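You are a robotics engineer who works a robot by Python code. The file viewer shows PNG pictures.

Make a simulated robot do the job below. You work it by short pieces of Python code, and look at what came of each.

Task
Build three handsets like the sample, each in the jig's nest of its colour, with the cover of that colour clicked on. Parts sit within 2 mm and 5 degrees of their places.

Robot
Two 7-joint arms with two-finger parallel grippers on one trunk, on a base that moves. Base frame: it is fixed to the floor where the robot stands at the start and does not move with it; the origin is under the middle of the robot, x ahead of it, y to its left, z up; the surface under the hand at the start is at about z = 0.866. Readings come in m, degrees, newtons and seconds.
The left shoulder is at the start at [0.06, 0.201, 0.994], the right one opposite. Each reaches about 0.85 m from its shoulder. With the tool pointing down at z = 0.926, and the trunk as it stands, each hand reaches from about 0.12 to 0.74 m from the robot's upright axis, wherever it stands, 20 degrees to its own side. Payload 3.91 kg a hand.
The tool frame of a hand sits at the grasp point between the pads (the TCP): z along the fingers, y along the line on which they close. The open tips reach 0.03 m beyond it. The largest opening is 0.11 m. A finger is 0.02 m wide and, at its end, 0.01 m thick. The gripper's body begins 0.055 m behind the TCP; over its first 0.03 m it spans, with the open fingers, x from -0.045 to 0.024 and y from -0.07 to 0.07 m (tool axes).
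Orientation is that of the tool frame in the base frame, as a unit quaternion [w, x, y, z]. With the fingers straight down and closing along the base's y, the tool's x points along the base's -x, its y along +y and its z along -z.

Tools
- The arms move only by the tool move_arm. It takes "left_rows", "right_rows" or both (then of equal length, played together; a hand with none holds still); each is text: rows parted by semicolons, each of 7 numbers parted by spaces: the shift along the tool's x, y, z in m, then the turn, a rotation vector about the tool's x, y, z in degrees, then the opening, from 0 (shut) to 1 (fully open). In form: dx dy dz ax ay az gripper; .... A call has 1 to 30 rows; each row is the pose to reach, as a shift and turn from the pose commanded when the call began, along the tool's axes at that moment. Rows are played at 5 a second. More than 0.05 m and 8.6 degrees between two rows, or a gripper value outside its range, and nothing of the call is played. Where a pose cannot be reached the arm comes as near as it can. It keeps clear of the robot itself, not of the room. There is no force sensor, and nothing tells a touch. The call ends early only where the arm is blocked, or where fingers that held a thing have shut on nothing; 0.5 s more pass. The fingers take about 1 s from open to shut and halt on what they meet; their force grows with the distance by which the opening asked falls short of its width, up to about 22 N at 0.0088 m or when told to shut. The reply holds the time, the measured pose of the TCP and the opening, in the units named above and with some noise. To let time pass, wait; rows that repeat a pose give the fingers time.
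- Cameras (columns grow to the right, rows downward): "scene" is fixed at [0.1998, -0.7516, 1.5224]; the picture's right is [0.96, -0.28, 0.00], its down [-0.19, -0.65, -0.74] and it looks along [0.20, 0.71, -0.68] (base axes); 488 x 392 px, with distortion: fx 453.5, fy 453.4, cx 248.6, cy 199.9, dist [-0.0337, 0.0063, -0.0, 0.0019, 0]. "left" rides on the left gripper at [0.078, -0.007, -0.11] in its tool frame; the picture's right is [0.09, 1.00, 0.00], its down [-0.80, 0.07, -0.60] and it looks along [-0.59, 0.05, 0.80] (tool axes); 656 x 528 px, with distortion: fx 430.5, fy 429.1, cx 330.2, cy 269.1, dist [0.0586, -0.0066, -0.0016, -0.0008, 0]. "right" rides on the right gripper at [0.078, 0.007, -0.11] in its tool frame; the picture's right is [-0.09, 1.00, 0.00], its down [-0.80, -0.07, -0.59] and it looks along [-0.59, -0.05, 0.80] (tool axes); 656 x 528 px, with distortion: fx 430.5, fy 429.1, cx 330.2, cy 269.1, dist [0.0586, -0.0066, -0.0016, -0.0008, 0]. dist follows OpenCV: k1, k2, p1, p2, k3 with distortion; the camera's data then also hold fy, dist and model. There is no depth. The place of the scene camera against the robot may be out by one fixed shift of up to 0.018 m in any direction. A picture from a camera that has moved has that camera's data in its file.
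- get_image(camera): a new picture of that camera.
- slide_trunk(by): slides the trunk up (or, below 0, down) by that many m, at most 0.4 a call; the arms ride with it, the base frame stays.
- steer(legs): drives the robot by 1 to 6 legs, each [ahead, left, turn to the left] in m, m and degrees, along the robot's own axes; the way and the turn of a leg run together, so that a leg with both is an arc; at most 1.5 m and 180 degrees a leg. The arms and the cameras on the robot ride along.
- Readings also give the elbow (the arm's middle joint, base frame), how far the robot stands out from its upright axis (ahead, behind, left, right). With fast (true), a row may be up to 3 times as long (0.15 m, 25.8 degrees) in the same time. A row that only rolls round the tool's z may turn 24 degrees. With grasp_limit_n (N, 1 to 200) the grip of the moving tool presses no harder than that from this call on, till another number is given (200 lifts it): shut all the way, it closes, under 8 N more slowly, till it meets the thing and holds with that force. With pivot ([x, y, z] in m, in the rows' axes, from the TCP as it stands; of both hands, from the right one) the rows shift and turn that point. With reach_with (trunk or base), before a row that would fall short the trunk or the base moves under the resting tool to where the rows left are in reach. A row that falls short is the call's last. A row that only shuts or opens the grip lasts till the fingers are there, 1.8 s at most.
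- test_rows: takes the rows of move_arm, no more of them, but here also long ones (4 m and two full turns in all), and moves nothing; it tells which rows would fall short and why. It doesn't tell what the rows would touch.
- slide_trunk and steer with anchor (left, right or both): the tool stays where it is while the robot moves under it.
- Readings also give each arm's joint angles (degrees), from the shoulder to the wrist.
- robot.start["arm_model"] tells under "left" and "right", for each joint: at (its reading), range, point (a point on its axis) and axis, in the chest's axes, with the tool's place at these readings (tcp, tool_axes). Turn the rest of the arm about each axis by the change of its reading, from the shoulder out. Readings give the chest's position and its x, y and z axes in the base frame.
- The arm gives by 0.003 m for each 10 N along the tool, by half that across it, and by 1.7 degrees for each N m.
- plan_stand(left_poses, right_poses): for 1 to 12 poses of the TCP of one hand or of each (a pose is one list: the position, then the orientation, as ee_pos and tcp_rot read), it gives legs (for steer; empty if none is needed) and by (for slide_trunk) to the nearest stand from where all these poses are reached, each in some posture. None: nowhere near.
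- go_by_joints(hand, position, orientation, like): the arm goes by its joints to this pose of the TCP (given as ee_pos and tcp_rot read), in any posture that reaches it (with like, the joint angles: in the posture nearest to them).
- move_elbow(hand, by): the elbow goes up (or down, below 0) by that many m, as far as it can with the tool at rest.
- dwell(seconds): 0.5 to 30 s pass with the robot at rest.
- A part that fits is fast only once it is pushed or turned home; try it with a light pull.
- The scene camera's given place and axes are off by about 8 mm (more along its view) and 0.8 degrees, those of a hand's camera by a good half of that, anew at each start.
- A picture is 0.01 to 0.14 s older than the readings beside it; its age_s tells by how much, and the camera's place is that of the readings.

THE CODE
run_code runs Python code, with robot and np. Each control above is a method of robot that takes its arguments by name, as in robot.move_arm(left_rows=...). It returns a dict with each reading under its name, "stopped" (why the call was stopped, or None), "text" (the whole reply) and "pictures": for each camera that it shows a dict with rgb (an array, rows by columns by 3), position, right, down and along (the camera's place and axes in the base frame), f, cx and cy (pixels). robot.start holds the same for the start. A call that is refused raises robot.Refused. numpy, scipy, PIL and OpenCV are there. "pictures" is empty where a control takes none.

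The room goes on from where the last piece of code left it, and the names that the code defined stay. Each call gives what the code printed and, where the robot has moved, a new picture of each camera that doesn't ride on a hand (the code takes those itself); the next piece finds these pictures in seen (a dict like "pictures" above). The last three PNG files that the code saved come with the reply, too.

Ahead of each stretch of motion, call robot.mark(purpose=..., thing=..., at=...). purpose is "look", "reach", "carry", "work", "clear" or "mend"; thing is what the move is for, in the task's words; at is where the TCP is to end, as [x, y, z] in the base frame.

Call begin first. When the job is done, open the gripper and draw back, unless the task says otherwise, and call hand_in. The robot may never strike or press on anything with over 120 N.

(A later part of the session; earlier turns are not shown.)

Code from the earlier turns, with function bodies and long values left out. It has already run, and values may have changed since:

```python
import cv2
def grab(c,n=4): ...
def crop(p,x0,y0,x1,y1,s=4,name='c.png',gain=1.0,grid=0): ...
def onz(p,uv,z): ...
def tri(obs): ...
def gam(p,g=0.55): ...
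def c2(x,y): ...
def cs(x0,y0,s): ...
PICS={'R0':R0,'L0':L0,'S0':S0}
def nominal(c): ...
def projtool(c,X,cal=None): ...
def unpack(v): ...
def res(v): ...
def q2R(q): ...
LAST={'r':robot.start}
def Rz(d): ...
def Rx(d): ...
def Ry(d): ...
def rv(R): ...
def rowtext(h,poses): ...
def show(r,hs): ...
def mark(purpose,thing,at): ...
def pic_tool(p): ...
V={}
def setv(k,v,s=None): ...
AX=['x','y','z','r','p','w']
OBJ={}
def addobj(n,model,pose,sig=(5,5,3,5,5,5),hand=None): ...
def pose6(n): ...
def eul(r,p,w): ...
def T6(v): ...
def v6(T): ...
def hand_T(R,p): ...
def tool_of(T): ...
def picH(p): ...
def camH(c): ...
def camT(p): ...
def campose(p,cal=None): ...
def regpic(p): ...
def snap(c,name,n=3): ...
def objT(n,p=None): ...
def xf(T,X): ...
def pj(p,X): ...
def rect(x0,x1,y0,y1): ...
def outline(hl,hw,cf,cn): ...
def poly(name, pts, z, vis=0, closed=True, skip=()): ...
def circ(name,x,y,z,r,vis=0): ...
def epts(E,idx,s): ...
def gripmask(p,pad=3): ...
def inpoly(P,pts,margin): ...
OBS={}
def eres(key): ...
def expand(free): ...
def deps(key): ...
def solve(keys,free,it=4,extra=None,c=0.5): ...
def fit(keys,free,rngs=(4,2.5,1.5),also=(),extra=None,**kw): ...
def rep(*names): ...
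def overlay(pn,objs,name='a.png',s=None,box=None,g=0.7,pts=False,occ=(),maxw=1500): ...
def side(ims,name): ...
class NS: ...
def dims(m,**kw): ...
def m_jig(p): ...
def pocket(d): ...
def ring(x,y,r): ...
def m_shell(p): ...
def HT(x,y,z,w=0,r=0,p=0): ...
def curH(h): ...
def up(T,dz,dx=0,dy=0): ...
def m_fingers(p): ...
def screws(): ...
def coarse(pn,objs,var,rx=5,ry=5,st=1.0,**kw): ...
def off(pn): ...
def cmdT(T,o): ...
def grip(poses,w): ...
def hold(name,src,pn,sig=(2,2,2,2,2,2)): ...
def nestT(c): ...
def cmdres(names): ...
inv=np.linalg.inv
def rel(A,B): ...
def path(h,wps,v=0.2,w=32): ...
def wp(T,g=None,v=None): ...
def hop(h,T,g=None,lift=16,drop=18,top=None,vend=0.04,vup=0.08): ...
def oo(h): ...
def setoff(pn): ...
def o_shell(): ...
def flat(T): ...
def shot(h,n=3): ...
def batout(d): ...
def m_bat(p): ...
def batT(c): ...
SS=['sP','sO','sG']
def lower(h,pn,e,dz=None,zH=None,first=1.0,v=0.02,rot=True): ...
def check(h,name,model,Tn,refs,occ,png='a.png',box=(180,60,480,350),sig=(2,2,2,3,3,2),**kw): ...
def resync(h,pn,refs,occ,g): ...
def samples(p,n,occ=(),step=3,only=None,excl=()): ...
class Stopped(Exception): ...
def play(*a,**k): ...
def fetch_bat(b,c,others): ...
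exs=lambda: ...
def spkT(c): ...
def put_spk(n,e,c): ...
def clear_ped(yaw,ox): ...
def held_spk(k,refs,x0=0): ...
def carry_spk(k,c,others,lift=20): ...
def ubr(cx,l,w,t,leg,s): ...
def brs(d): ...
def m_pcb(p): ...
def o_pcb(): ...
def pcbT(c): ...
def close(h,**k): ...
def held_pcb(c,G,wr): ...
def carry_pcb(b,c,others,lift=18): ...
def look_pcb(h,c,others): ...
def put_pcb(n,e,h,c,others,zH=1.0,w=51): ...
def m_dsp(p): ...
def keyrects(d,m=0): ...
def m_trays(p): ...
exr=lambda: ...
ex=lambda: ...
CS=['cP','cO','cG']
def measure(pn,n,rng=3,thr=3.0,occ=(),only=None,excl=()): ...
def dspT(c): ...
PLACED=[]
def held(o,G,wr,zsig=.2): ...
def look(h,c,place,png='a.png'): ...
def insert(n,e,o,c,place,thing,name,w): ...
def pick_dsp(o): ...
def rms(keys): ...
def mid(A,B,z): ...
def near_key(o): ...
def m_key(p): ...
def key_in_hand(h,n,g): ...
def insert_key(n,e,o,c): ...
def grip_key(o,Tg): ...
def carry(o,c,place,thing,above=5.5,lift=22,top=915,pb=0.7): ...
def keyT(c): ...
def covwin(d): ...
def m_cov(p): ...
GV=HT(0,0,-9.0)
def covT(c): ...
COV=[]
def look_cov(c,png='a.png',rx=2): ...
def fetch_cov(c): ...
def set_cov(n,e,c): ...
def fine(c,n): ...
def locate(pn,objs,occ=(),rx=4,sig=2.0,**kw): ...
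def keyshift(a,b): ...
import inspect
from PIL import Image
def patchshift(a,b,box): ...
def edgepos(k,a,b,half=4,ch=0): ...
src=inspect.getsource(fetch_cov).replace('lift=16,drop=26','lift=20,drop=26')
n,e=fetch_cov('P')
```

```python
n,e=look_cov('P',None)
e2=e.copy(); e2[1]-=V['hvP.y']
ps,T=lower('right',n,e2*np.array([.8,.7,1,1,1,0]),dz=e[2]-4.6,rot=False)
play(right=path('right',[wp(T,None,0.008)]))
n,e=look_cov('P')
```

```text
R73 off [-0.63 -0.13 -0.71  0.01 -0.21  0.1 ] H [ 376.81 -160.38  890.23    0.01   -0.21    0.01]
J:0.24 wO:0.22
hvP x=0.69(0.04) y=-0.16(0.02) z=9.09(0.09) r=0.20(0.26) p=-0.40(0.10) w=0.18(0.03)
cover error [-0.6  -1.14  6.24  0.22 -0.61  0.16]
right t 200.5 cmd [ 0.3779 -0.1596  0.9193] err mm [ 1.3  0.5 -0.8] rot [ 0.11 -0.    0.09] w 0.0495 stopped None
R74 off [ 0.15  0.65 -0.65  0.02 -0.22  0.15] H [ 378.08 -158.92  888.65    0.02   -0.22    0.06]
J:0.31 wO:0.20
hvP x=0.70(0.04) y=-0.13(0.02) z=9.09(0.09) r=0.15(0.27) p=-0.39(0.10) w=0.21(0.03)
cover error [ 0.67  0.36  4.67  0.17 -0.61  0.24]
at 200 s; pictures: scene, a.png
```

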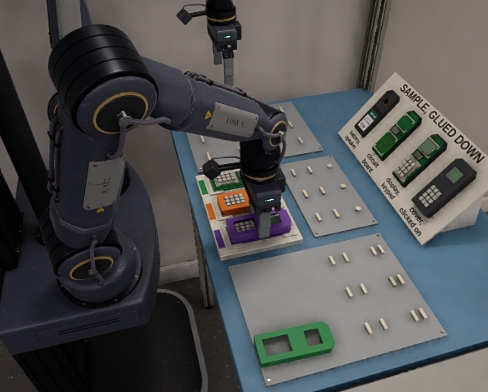

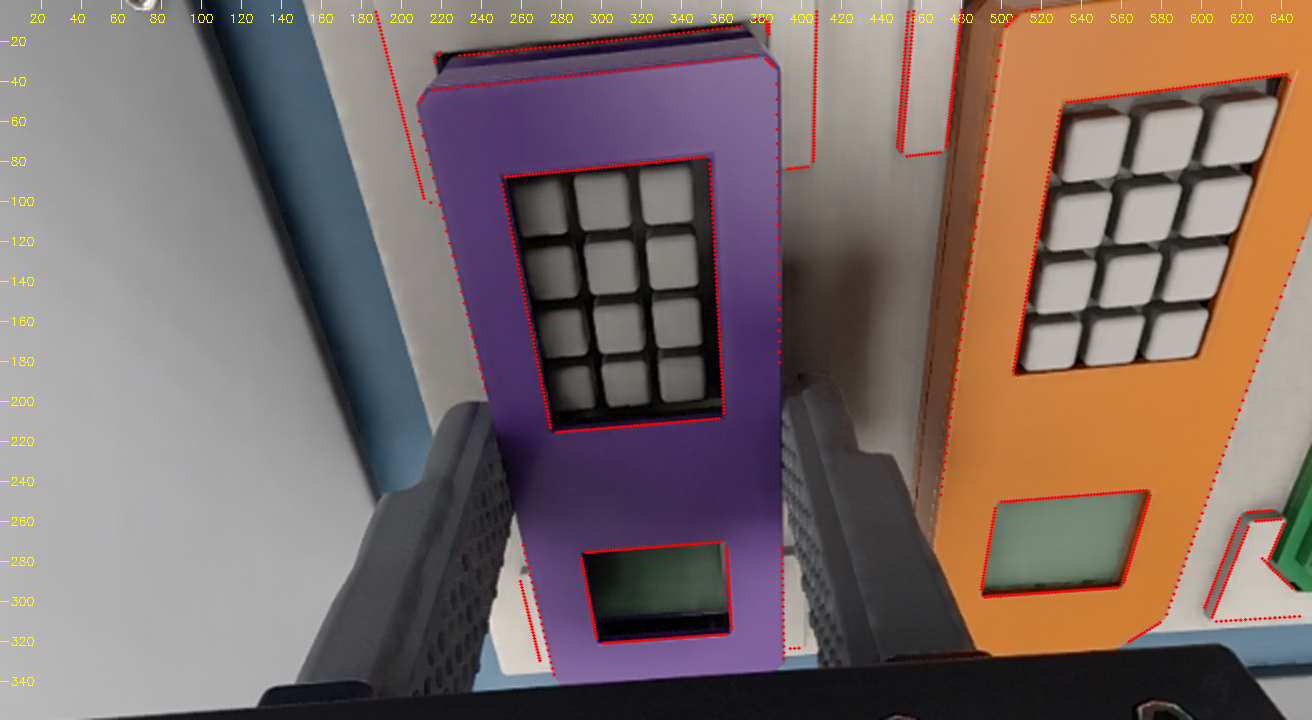

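```python
ps,T=lower('right',n,np.array([0.35,0.15,0,0,0,0]),dz=e[2]+0.3,first=0.5,v=0.01,rot=False)
play(right=ps); n,e=look_cov('P'); fine('P',n); nrest=n
```

```text
right t 201.6 cmd [ 0.3776 -0.1597  0.9143] err mm [ 0.4 -1.7  0.4] rot [ 0.11 -0.11  0.09] w 0.0495 stopped None
R75 off [-0.15  0.16  0.05  0.07 -0.24  0.12] H [ 377.43 -159.56  884.38    0.07   -0.24    0.03]
J:0.23 wO:0.26
hvP x=0.68(0.04) y=-0.12(0.02) z=9.17(0.09) r=0.08(0.27) p=-0.36(0.10) w=0.20(0.03)
cover error [-0.   -0.28  0.47  0.16 -0.59  0.21]
cover top z 893.55  hand z 884.38  give 0.8 mm
at 202 s; pictures: scene, a.png
```

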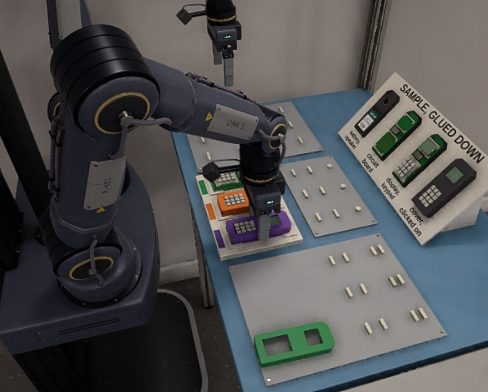

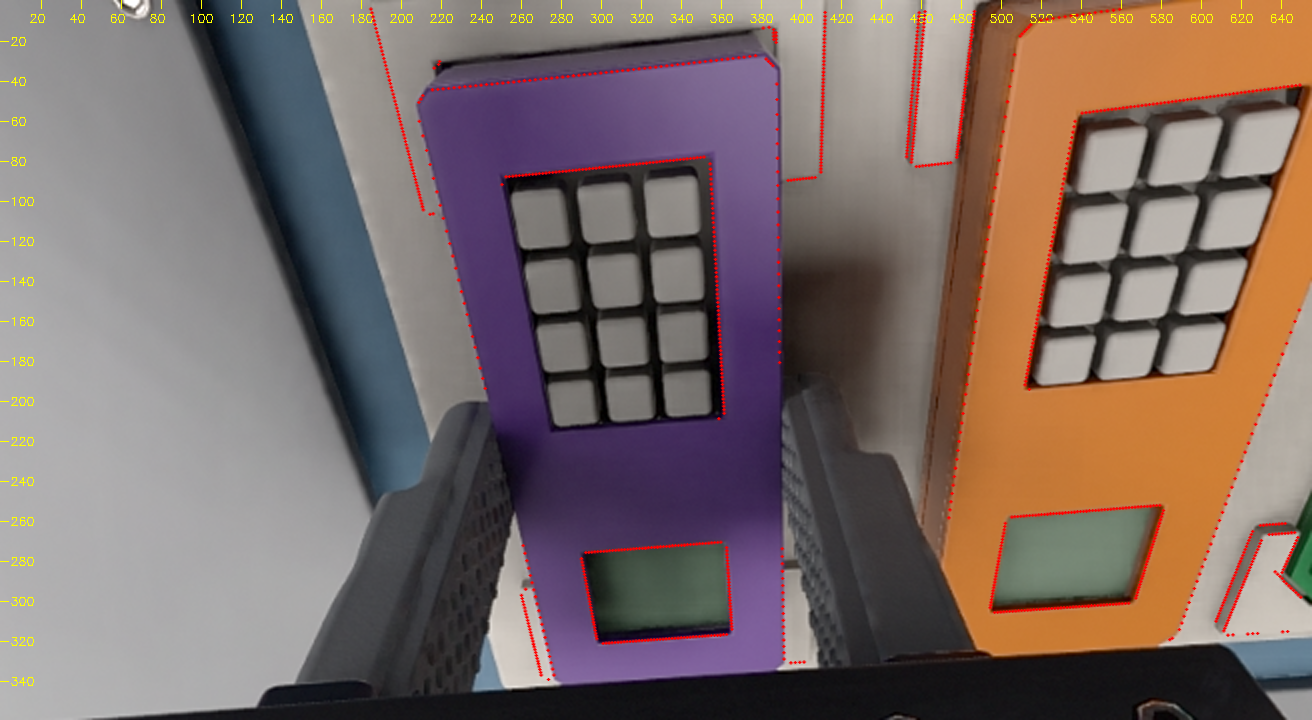

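```python
T=up(curH('right'),-7)
mark('work','purple cover',tool_of(up(curH('right'),-1))[0])
play(right=path('right',[wp(T,None,0.012)]))
n,e=look_cov('P'); fine('P',n); npress=n; zp=picH(PICS[n])[2,3]; print(keyshift(npress,nrest))
```

```text
right t 202.5 cmd [ 0.3776 -0.1597  0.9073] err mm [-1.   0.2  5.9] rot [ 0.11 -0.    0.09] w 0.0495 stopped None
R76 off [-0.02  0.42  5.81  0.06 -0.22  0.15] H [ 377.56 -159.29  883.14    0.06   -0.22    0.06]
J:0.27 wO:0.21
hvP x=0.68(0.04) y=-0.11(0.02) z=9.25(0.09) r=0.06(0.26) p=-0.03(0.10) w=0.22(0.04)
cover error [ 0.13 -0.   -0.68  0.12 -0.25  0.25]
cover top z 892.40  hand z 883.14  give 6.5 mm
[0.57 0.04]
at 203 s; pictures: scene, a.png
```

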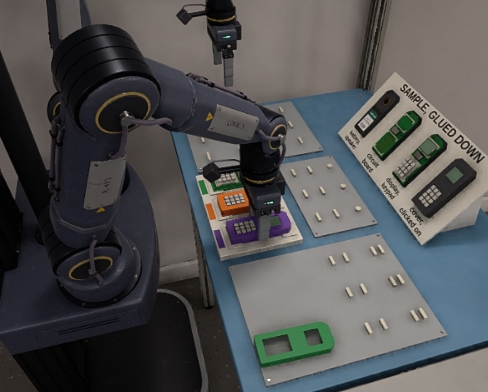

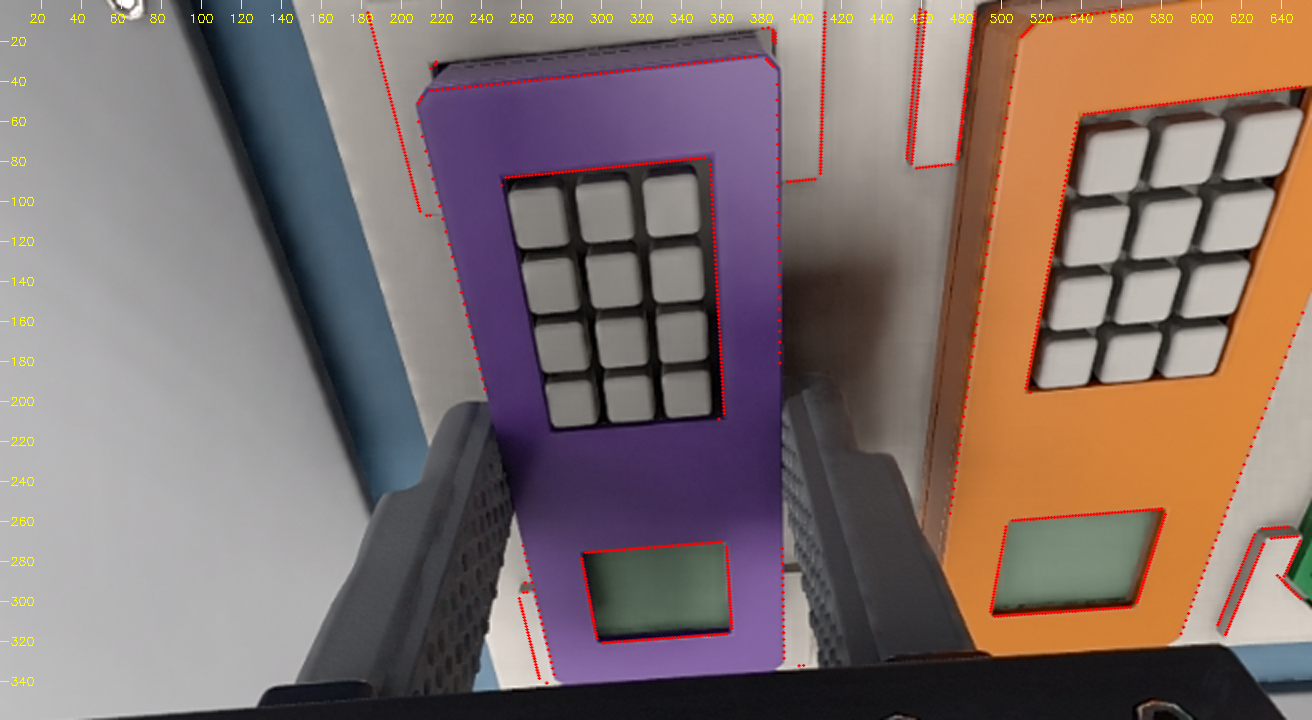

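```python
c=curH('right'); T=up(c,zp+0.7+2.2-c[2,3])
mark('work','purple cover',tool_of(T)[0])
play(right=path('right',[wp(T,None,0.015)]))
n,e=look_cov('P'); fine('P',n); print(keyshift(npress,n)); npull=n
def seam(ks,name='b.png'):
    ims=[]
    for k in ks:
        a=PICS[k]['rgb'][0:110,195:405]
        a=(255*(np.clip(a,0,255)/255)**0.6).astype(np.uint8)
        ims.append(cv2.resize(a,None,fx=3,fy=3,interpolation=cv2.INTER_CUBIC))
    Image.fromarray(np.vstack(ims)).save(name)
seam([nrest,npress,npull])
def keyz(k,c,dz=0,occ=None):
    p0=pose6('y'+c).copy(); p0[2]+=dz
    addobj('tmp','key',p0,(2,2,3,1,1,2)); OBS.pop((k,'tmp'),None)
    fit([(k,'tmp')],['tmp'],(3,2,1.2),thr=2,occ=occ or ['hv'+c]); print(k,c,end=' '); rep('tmp'); OBS.pop((k,'tmp'),None)
for k in (nrest,npress,npull): keyz(k,'P')
```

```text
right t 203.5 cmd [ 0.3776 -0.1597  0.916 ] err mm [ 0.3 -0.2 -1.7] rot [ 0.11 -0.   -0.02] w 0.0495 stopped None
R77 off [-0.3   0.16 -1.92  0.16 -0.18  0.05] H [ 377.27 -159.56  884.13    0.16   -0.18   -0.04]
J:0.23 wO:0.26
hvP x=0.68(0.04) y=-0.10(0.02) z=9.26(0.09) r=0.05(0.27) p=-0.03(0.10) w=0.20(0.04)
cover error [-0.15 -0.28  0.31  0.2  -0.21  0.14]
cover top z 893.39  hand z 884.13  give -1.2 mm
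[ 0.08 -0.06]
R75 P tmp x=349.37(0.05) y=-160.40(0.01) z=893.83(0.12) r=0.06(0.19) p=-0.26(0.16) w=-0.06(0.05)
R76 P tmp x=348.85(0.05) y=-160.20(0.01) z=894.18(0.12) r=-0.04(0.18) p=0.16(0.16) w=-0.02(0.04)
R77 P tmp x=348.58(0.05) y=-160.41(0.01) z=895.12(0.12) r=0.02(0.18) p=0.17(0.16) w=-0.14(0.04)
at 204 s; pictures: scene, a.png, b.png
```

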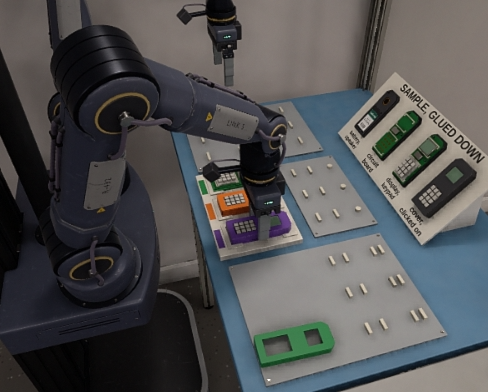

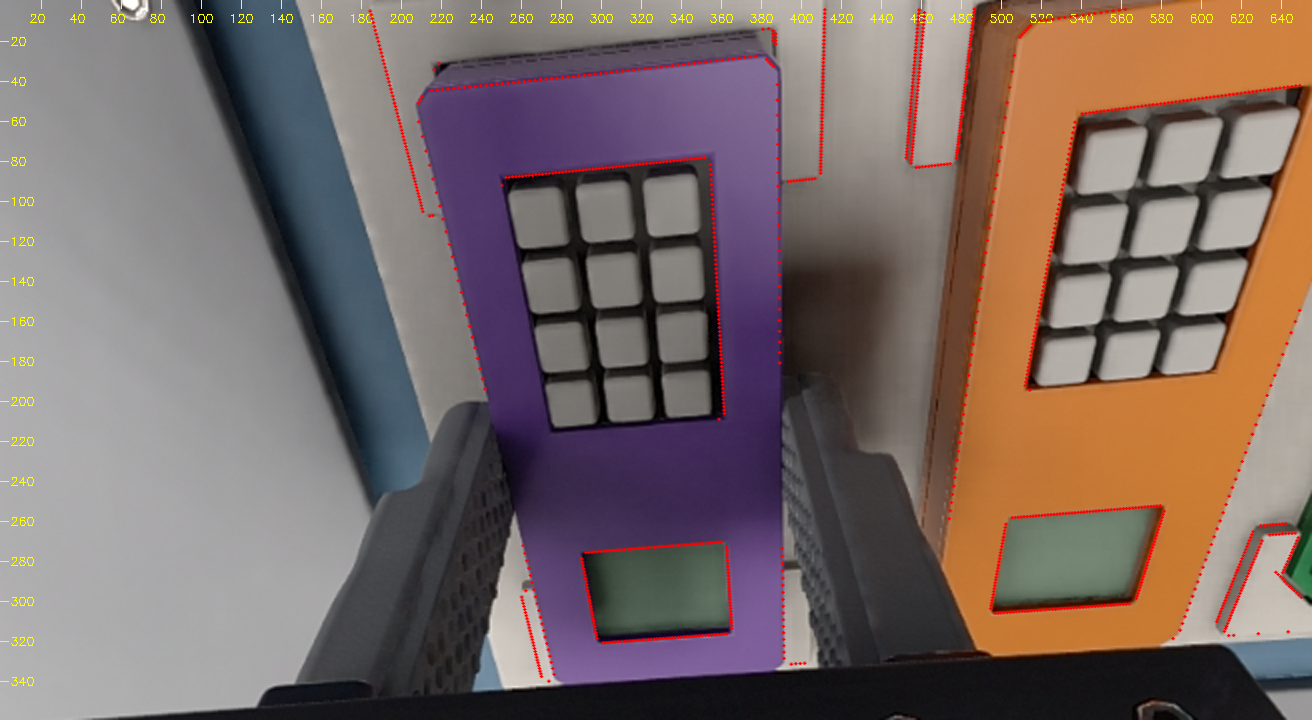

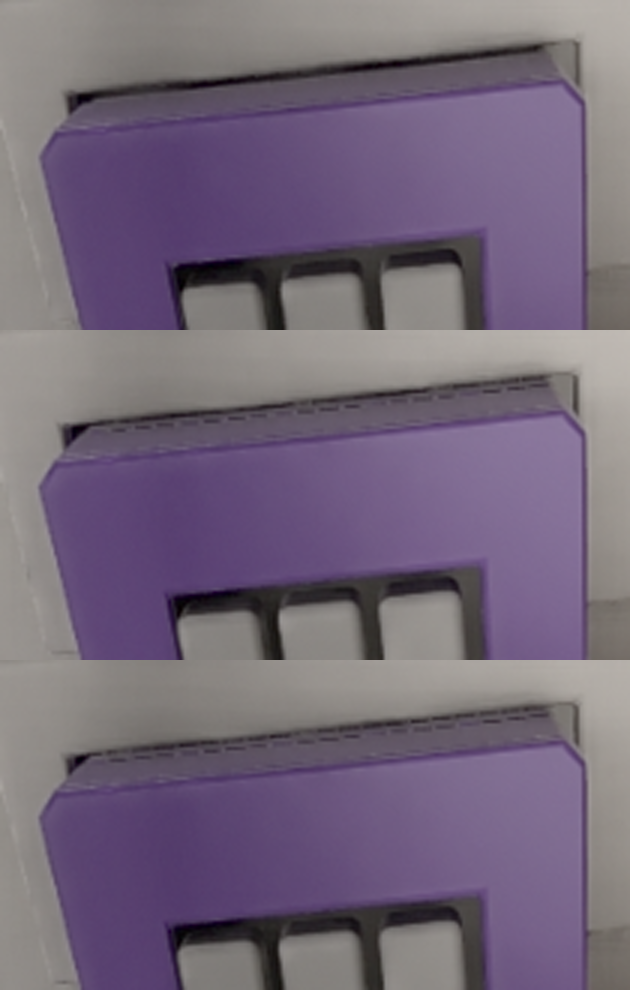

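```python
def release_cov(c):
    cu=curH('right'); T=up(cu,zp+0.7-cu[2,3])
    mark('clear',{'O':'orange','P':'purple','G':'green'}[c]+' cover',tool_of(T)[0])
    play(right=grip(path('right',[wp(T,None,0.012)]),58))
    n=shot('right'); w='w'+c
    addobj(w,'cov',v6(covT(c)),(2,2,2,2,2,2)); OBJ[w]['excl']=['b']
    oc=SS+CS+PLACED+COV+[w]
    refs=['J']+[x for x in CS if 'w'+x[1] not in COV and x[1]!=c]+COV
    locate(n,refs,occ=oc,rx=2,sig=4); setoff(n)
    fit([(n,w)],[w],(3,2,1.2),thr=2); rep(w); print(rel(covT(c),objT(w)))
    overlay(n,[w]+refs,'a.png',2,box=[0,0,656,360],occ=oc,g=0.7)
    keyz(n,c,occ=[w])
    return n
n=release_cov('P'); seam([npress,npull,n])
```

```text
right t 204.6 cmd [ 0.3776 -0.1597  0.9138] err mm [ 0.  -1.3 -1.2] rot [ 0.11  0.11 -0.02] w 0.0583 stopped None
R78 off [ 0.12 -0.54 -1.06  0.02 -0.15  0.09] H [ 377.69 -160.26  882.78    0.02   -0.15   -0.01]
J:0.30 wO:0.19
wP x=378.21(0.04) y=-159.55(0.02) z=893.30(0.09) r=0.07(0.30) p=0.25(0.10) w=0.04(0.04)
[ 0.13 -0.14  0.22  0.07  0.25  0.01]
R78 P tmp x=349.34(0.05) y=-160.46(0.01) z=894.16(0.12) r=-0.17(0.19) p=0.02(0.16) w=-0.14(0.05)
at 205 s; pictures: scene, a.png, b.png
```

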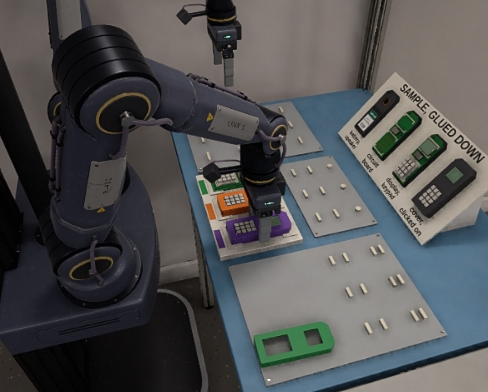

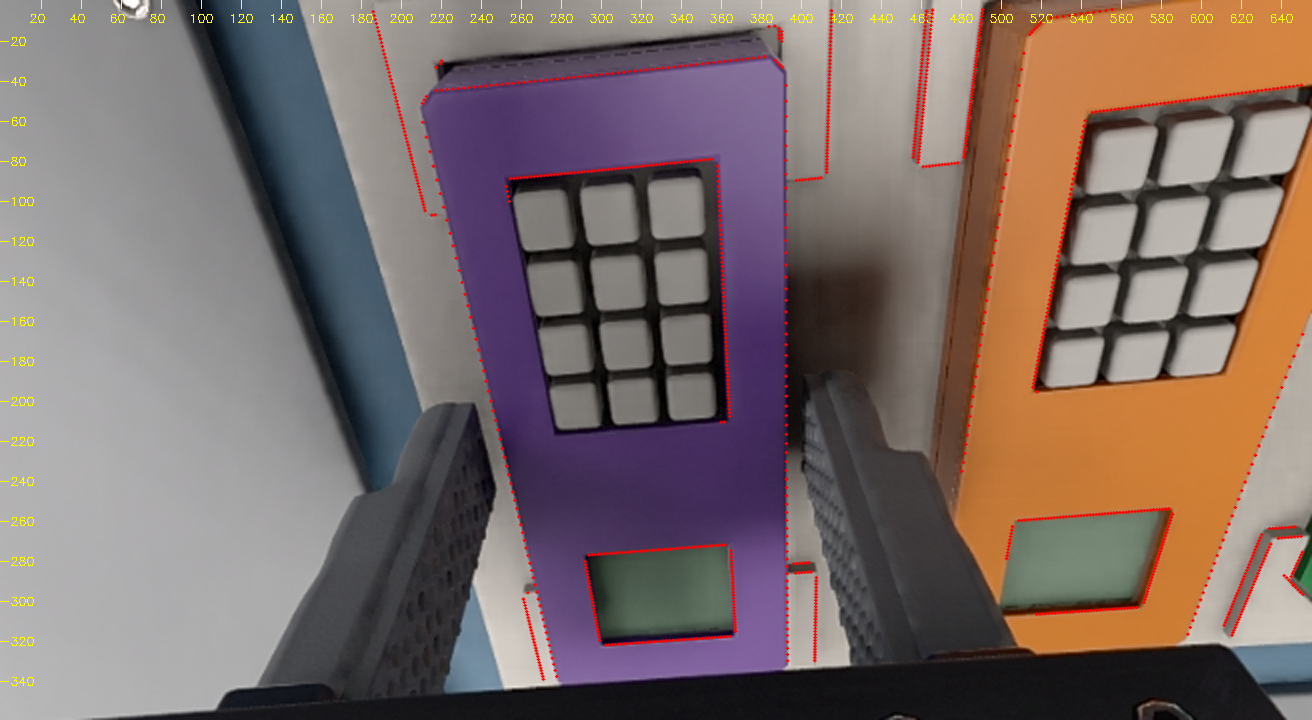

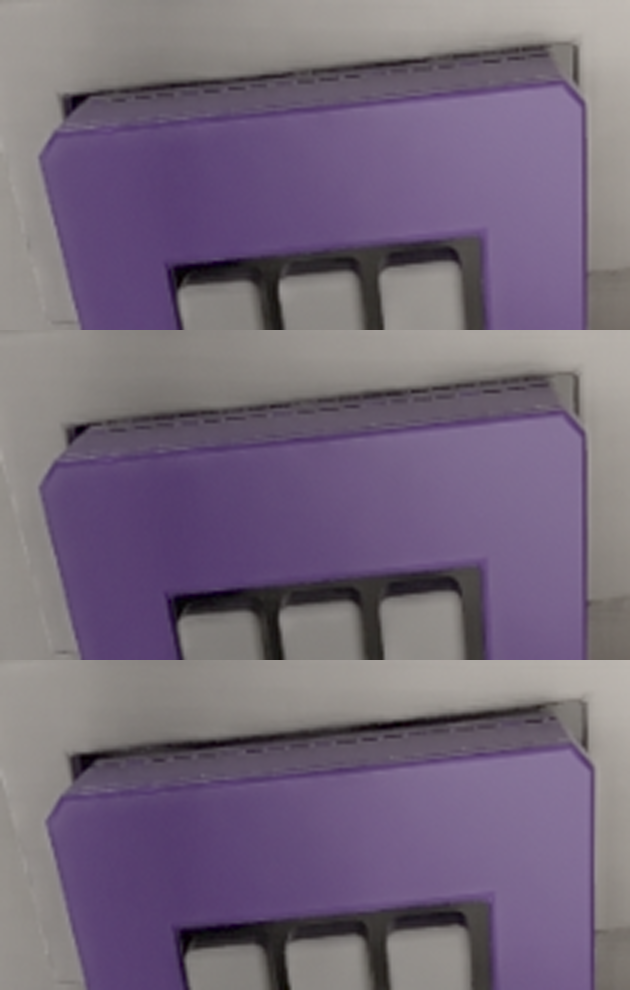

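```python
OBS.pop((n,'wP'),None)
setv('wP.z',893.0,0.08); setv('wP.p',0,0.08); setv('wP.r',0,0.1)
fit([(n,'wP')],['wP'],(3,2,1.2),thr=2); rep('wP'); COV.append('wP')
print('pcb half width',V['pcb.hw'],'shell lip',V['shell.hw'],V['shell.hl'],V['pcb.hl'])
c='G'; o='v'+c; h='h'+o; Tg=flat(objT(o))@GV; T=cmdT(Tg,[0.0,-0.3,-0.9])
mark('reach','green cover',tool_of(T)[0])
play(right=grip(hop('right',T,58,lift=22,drop=26),0),grasp_limit_n=200)
n=shot('right'); addobj(h,'cov',v6(inv(GV)),(2,.3,3,.5,1.5,.5),hand=True); OBJ[h]['excl']=['b']
coarse(n,[h],h,rx=2.5,ry=0); fit([(n,h)],[h],(3,2,1.2),thr=2); rep(h); rms([(n,h)])
overlay(n,[h],'b.png',2,box=[0,0,656,360])
assert 47<LAST['r']['right_grip_width']*1000<50.5 and 7<V[h+'.z']<11 and abs(V[h+'.p'])<1
T=cmdT(flat(covT(c))@inv(flat(T6(pose6(h)))),[0.0,0.5,-0.8])
ps=hop('right',up(T,7),lift=34,drop=26,top=926,vend=0.03)
print(ps[0])
```

```text
wP x=378.31(0.03) y=-159.59(0.02) z=893.05(0.06) r=0.00(0.09) p=0.03(0.06) w=0.06(0.04)
pcb half width 21.49827307097216 shell lip 22.170940798683304 59.08465585756383 57.93338776173168
right t 209.0 cmd [ 0.3619 -0.4123  0.9015] err mm [ 0.1 -1.  -1.2] rot [0.01 0.23 0.05] w 0.0492 stopped None
hvG x=0.14(0.04) y=-0.15(0.02) z=8.96(0.08) r=0.10(0.20) p=-0.20(0.09) w=0.09(0.03)
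hvG:0.22
(array([ 0.3619 , -0.41228,  0.90959]), array([[-0.999 ,  0.0448, -0.    ],
       [ 0.0448,  0.999 ,  0.    ],
       [-0.    , -0.    , -1.    ]]), np.float64(0.0))
at 209 s; pictures: scene, b.png
```

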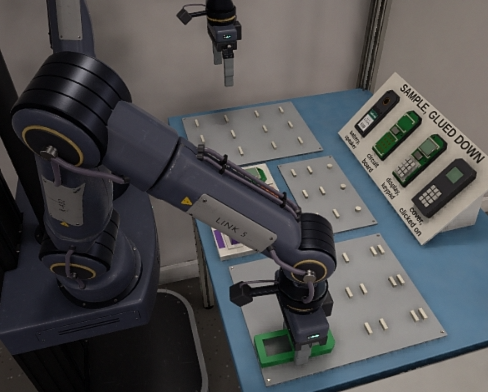

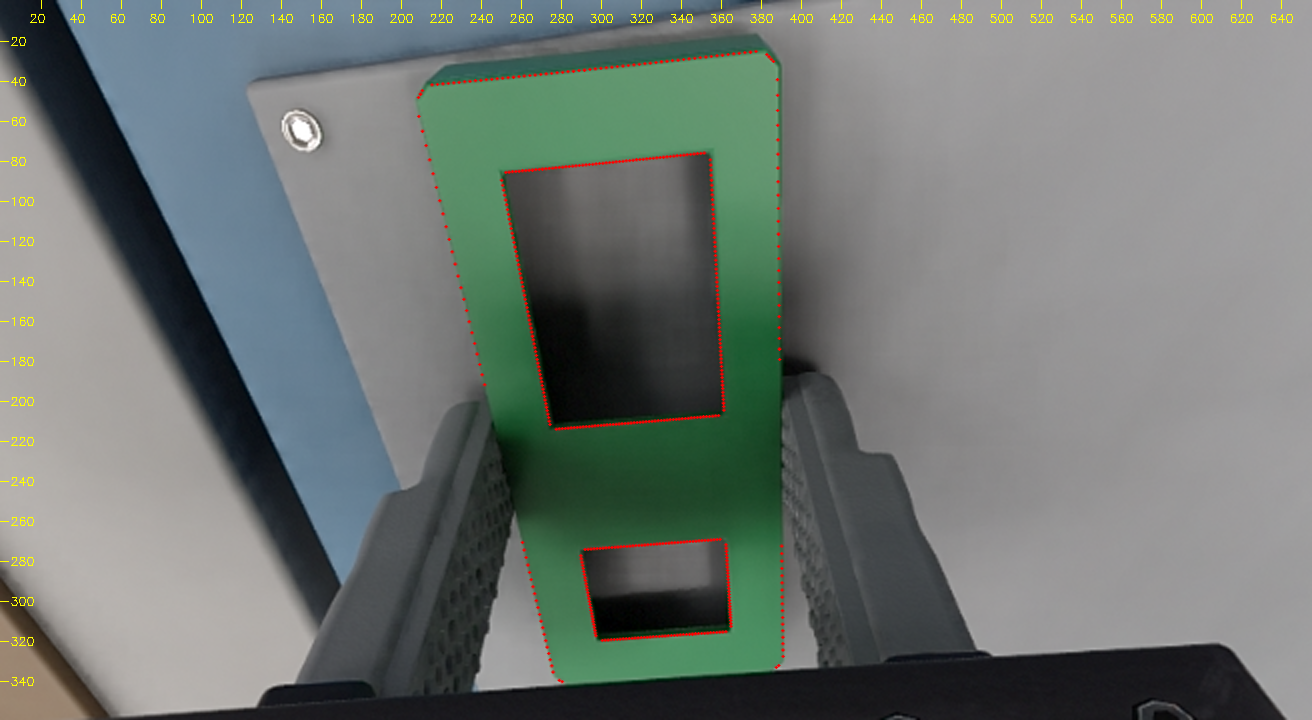

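```python
ps=hop('right',up(T,9),lift=34,drop=24,top=926,vend=0.03)
P=np.array([p[0] for p in ps])*1000; print(np.c_[P[:,1],P[:,2]-30-5.6].round(1).T)
assert all(z-35.6>903 for x,y,z in P if -230<y<-4)
mark('carry','green cover',tool_of(T)[0])
play(right=ps)
n,e=look_cov('G')
```

```text
[[-412.3 -412.3 -412.3 -401.1 -373.5 -334.9 -290.7 -246.4 -207.4 -169.2 -125.1  -80.5  -41.   -12.1    0.6    0.7    0.7    0.7    0.7    0.7]
 [ 873.8  889.2  900.2  905.5  910.3  914.4  917.6  919.6  920.4  920.1  919.3  918.1  916.5  914.6  912.6  909.   902.9  896.1  890.6  888.3]]
right t 213.3 cmd [0.3773 0.0007 0.9239] err mm [-0.4  0.2 -1. ] rot [-0.    0.11 -0.27] w 0.0492 stopped None
R80 off [-0.14  0.21 -0.88 -0.06  0.05 -0.13] H [377.15   0.95 893.03  -0.06   0.05   0.13]
J:0.29 wO:0.17 wP:0.23
hvG x=0.01(0.04) y=-0.18(0.02) z=9.21(0.08) r=0.37(0.21) p=-0.12(0.09) w=0.08(0.03)
cover error [-0.27 -0.3   9.18  0.31 -0.07 -0.14]
at 213 s; pictures: scene, a.png
```

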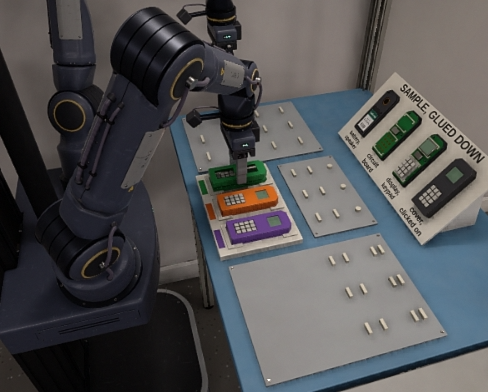

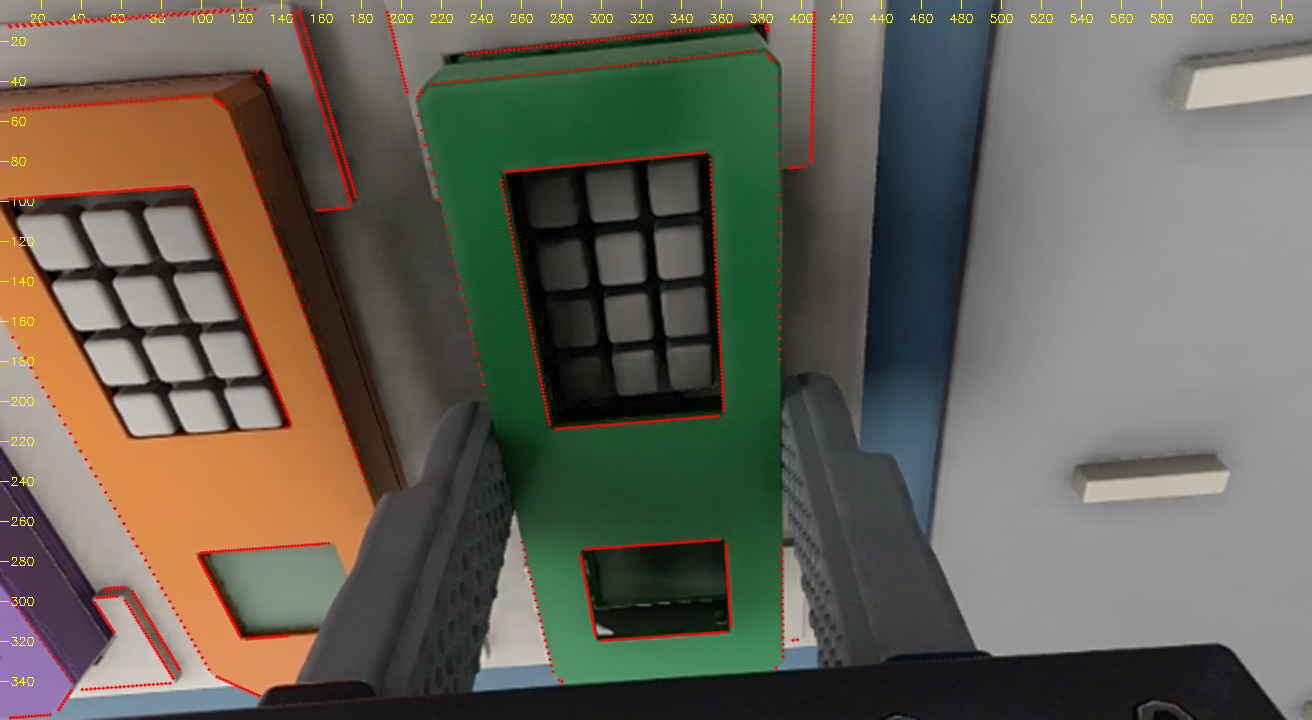

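```python
n,e=set_cov(n,e,'G'); fine('G',n); nrest=n
```

```text
right t 215.0 cmd [0.3775 0.0008 0.9144] err mm [-0.2  0.5 -0.1] rot [-0.    0.11 -0.27] w 0.0492 stopped None
R81 off [ 0.29 -0.   -0.2  -0.08 -0.04 -0.11] H [377.75   0.81 884.24  -0.08  -0.04   0.15]
J:0.24 wO:0.19 wP:0.26
hvG x=-0.01(0.04) y=-0.14(0.02) z=9.31(0.09) r=0.18(0.21) p=-0.05(0.09) w=0.09(0.03)
cover error [ 0.3  -0.4   0.48  0.09 -0.1  -0.1 ]
cover top z 893.54  hand z 884.24  give 0.5 mm
at 215 s; pictures: scene, a.png
```

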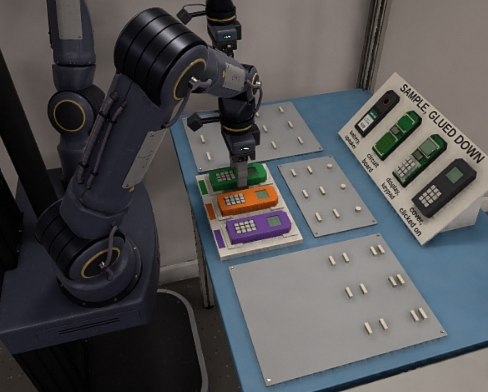

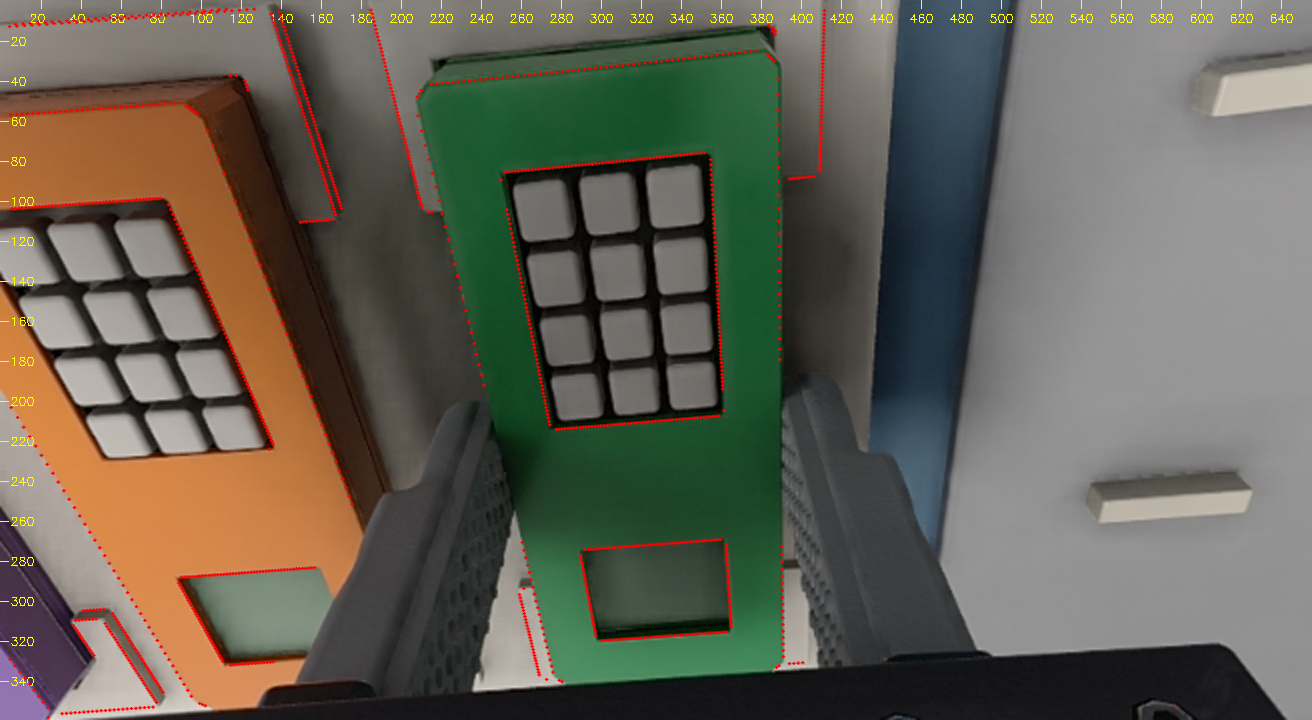

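```python
T=up(curH('right'),-7)
mark('work','green cover',tool_of(up(curH('right'),-1))[0])
play(right=path('right',[wp(T,None,0.012)]))
n,e=look_cov('G'); fine('G',n); npress=n; zp=picH(PICS[n])[2,3]; print(keyshift(npress,nrest))
seam([nrest,npress])
assert e[2]<-0.2
c=curH('right'); T=up(c,zp+0.7+2.8-c[2,3])
mark('work','green cover',tool_of(T)[0])
play(right=path('right',[wp(T,None,0.015)]))
n,e=look_cov('G'); fine('G',n); print(keyshift(npress,n)); npull=n
seam([nrest,npress,npull])
for k in (nrest,npress,npull): keyz(k,'G')
```

```text
right t 215.9 cmd [0.3775 0.0008 0.9074] err mm [0.6 0.8 5.6] rot [-0.11 -0.   -0.27] w 0.0492 stopped None
R82 off [ 0.13  0.38  5.94 -0.09 -0.08 -0.18] H [377.59   1.19 883.37  -0.09  -0.08   0.08]
J:0.25 wO:0.20 wP:0.30
hvG x=-0.20(0.04) y=-0.05(0.03) z=9.80(0.10) r=0.11(0.21) p=0.33(0.10) w=-0.01(0.04)
cover error [-0.06  0.07  0.11  0.02  0.25 -0.28]
cover top z 893.17  hand z 883.37  give 6.6 mm
[ 0.71 -2.06]
Traceback (most recent call last):
  File "code91", line 6, in <module>
    assert e[2]<-0.2
           ^^^^^^^^^
AssertionError
at 216 s; pictures: scene, a.png, b.png
```

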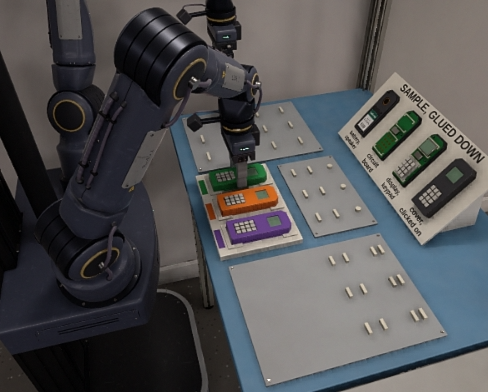

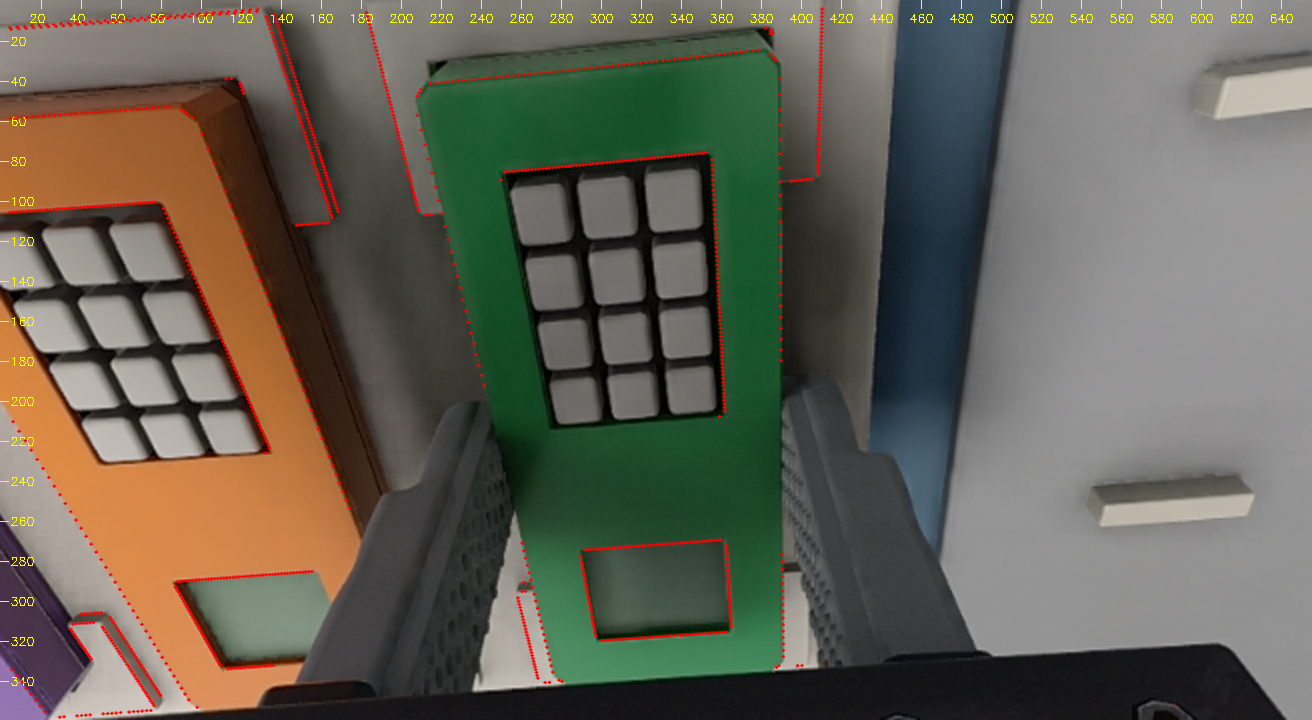

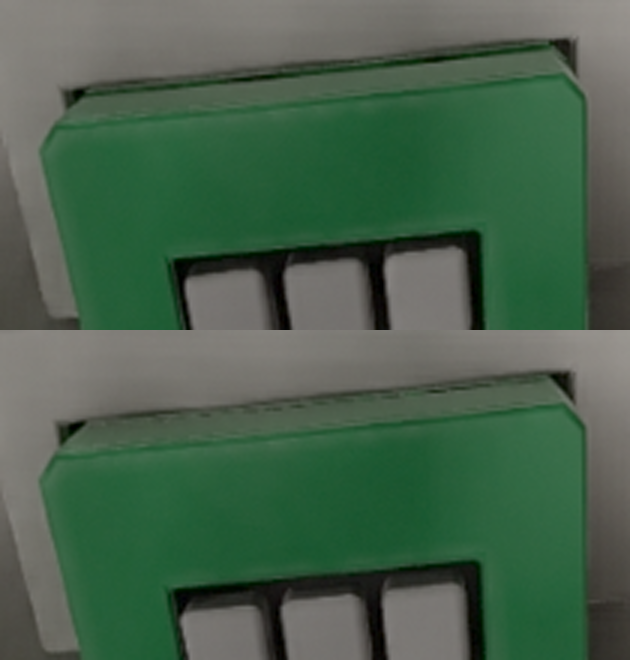

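```python
c=curH('right'); T=up(c,zp+0.7+2.8-c[2,3])
mark('work','green cover',tool_of(T)[0])
play(right=path('right',[wp(T,None,0.015)]))
n,e=look_cov('G'); fine('G',n); print(keyshift(npress,n), patchshift(npress,n,(282,262,372,326))); npull=n
seam([nrest,npress,npull])
for k in (nrest,npress,npull): keyz(k,'G')
```

```text
right t 217.0 cmd [0.3775 0.0008 0.9169] err mm [ 0.   0.6 -1.1] rot [-0.    0.11 -0.27] w 0.0492 stopped None
R83 off [-0.04  0.34 -1.1  -0.09 -0.04 -0.15] H [377.42   1.15 885.77  -0.09  -0.04   0.12]
J:0.25 wO:0.22 wP:0.21
hvG x=-0.24(0.03) y=0.01(0.02) z=9.91(0.08) r=0.08(0.21) p=0.46(0.09) w=-0.06(0.03)
cover error [-0.27  0.09  2.61 -0.01  0.42 -0.3 ]
cover top z 895.67  hand z 885.77  give -0.4 mm
[ 0.17 -0.06] [ 0.02 -0.02]
R81 G tmp x=348.45(0.05) y=0.65(0.02) z=893.90(0.13) r=-0.16(0.19) p=-0.02(0.17) w=0.83(0.05)
R82 G tmp x=348.58(0.05) y=0.81(0.02) z=893.88(0.14) r=0.28(0.19) p=-0.27(0.18) w=0.78(0.05)
R83 G tmp x=348.42(0.05) y=0.79(0.02) z=896.27(0.13) r=0.14(0.19) p=-0.22(0.18) w=0.76(0.05)
at 217 s; pictures: scene, a.png, b.png
```

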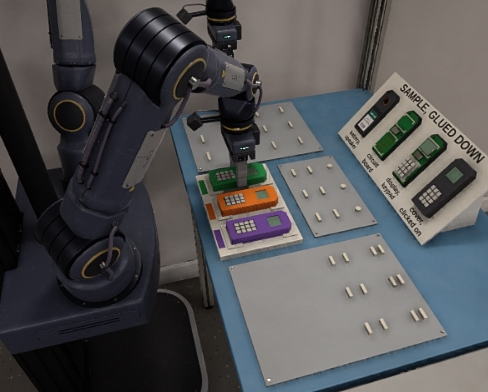

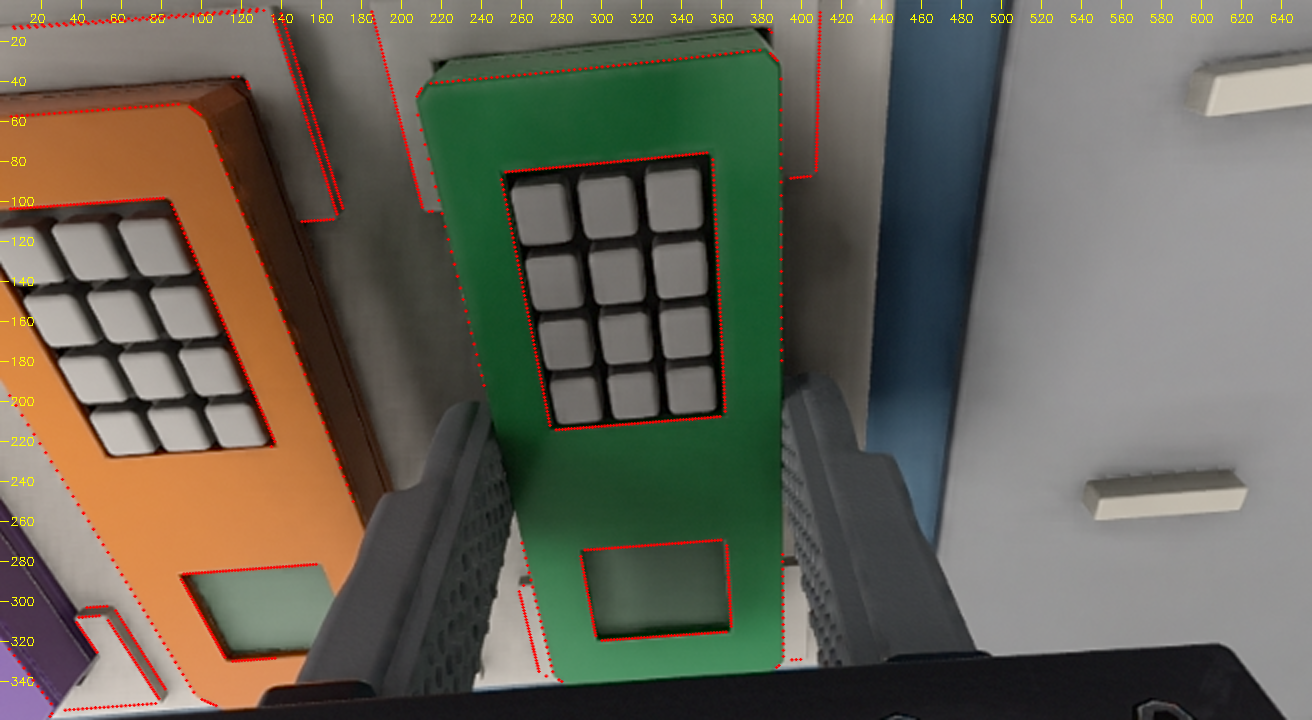

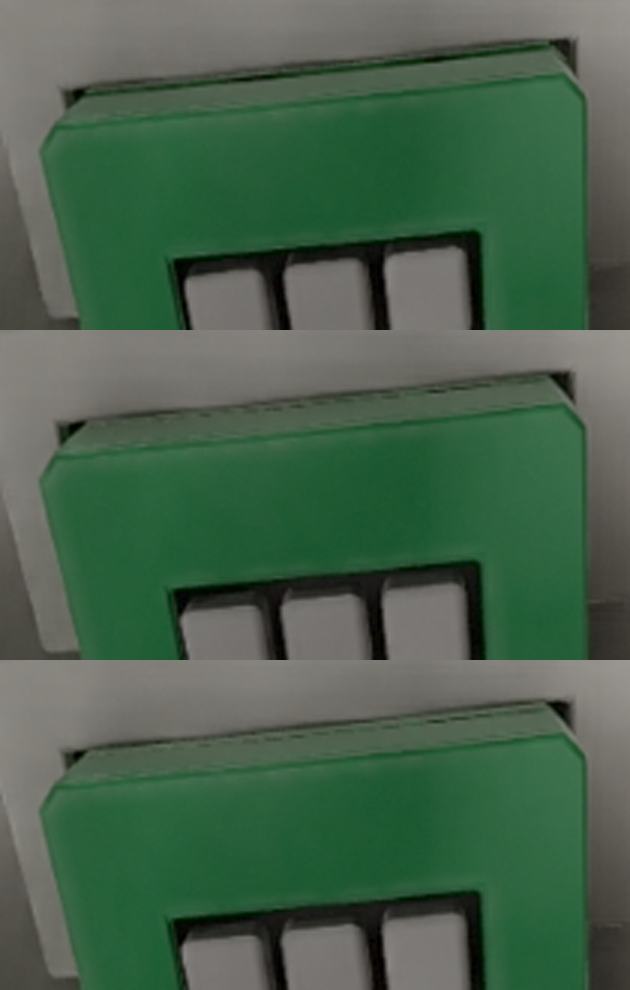

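```python
n=release_cov('G'); COV.append('wG')
assert LAST['r']['right_grip_width']>0.056
c=curH('right'); T=HT(370,-80,1000,0)
mark('clear','green cover',tool_of(T)[0])
play(right=path('right',[wp(up(c,30),None,0.08),wp(T,90)]))
n=shot('right'); nfin=n
a=PICS[n]['rgb']; a=(255*(np.clip(a,0,255)/255)**0.8).astype(np.uint8)
Image.fromarray(cv2.resize(a,None,fx=2,fy=2,interpolation=cv2.INTER_CUBIC)).save('b.png')
s=shot('scene'); crop(PICS[s],150,60,488,392,4,'c.png',1.2)
```

```text
right t 218.1 cmd [0.3775 0.0008 0.9141] err mm [-0.6  0.1  0.1] rot [-0.    0.11 -0.27] w 0.0581 stopped None
R84 off [-0.52  0.11 -0.48 -0.02 -0.   -0.18] H [376.94   0.92 883.6   -0.02  -0.     0.09]
J:0.29 wO:0.21 wP:0.25
wG x=377.17(0.04) y=0.95(0.03) z=893.44(0.10) r=0.36(0.31) p=0.17(0.10) w=0.07(0.04)
[-0.27 -0.14  0.38  0.36  0.16 -0.28]
R84 G tmp x=348.29(0.05) y=0.69(0.02) z=894.36(0.13) r=0.26(0.19) p=-0.14(0.18) w=0.74(0.05)
right t 219.9 cmd [ 0.37 -0.08  1.03] err mm [ 0. -0.  0.] rot [0.23 0.11 0.  ] w 0.09 stopped None
at 220 s; pictures: scene, a.png, b.png, c.png
```

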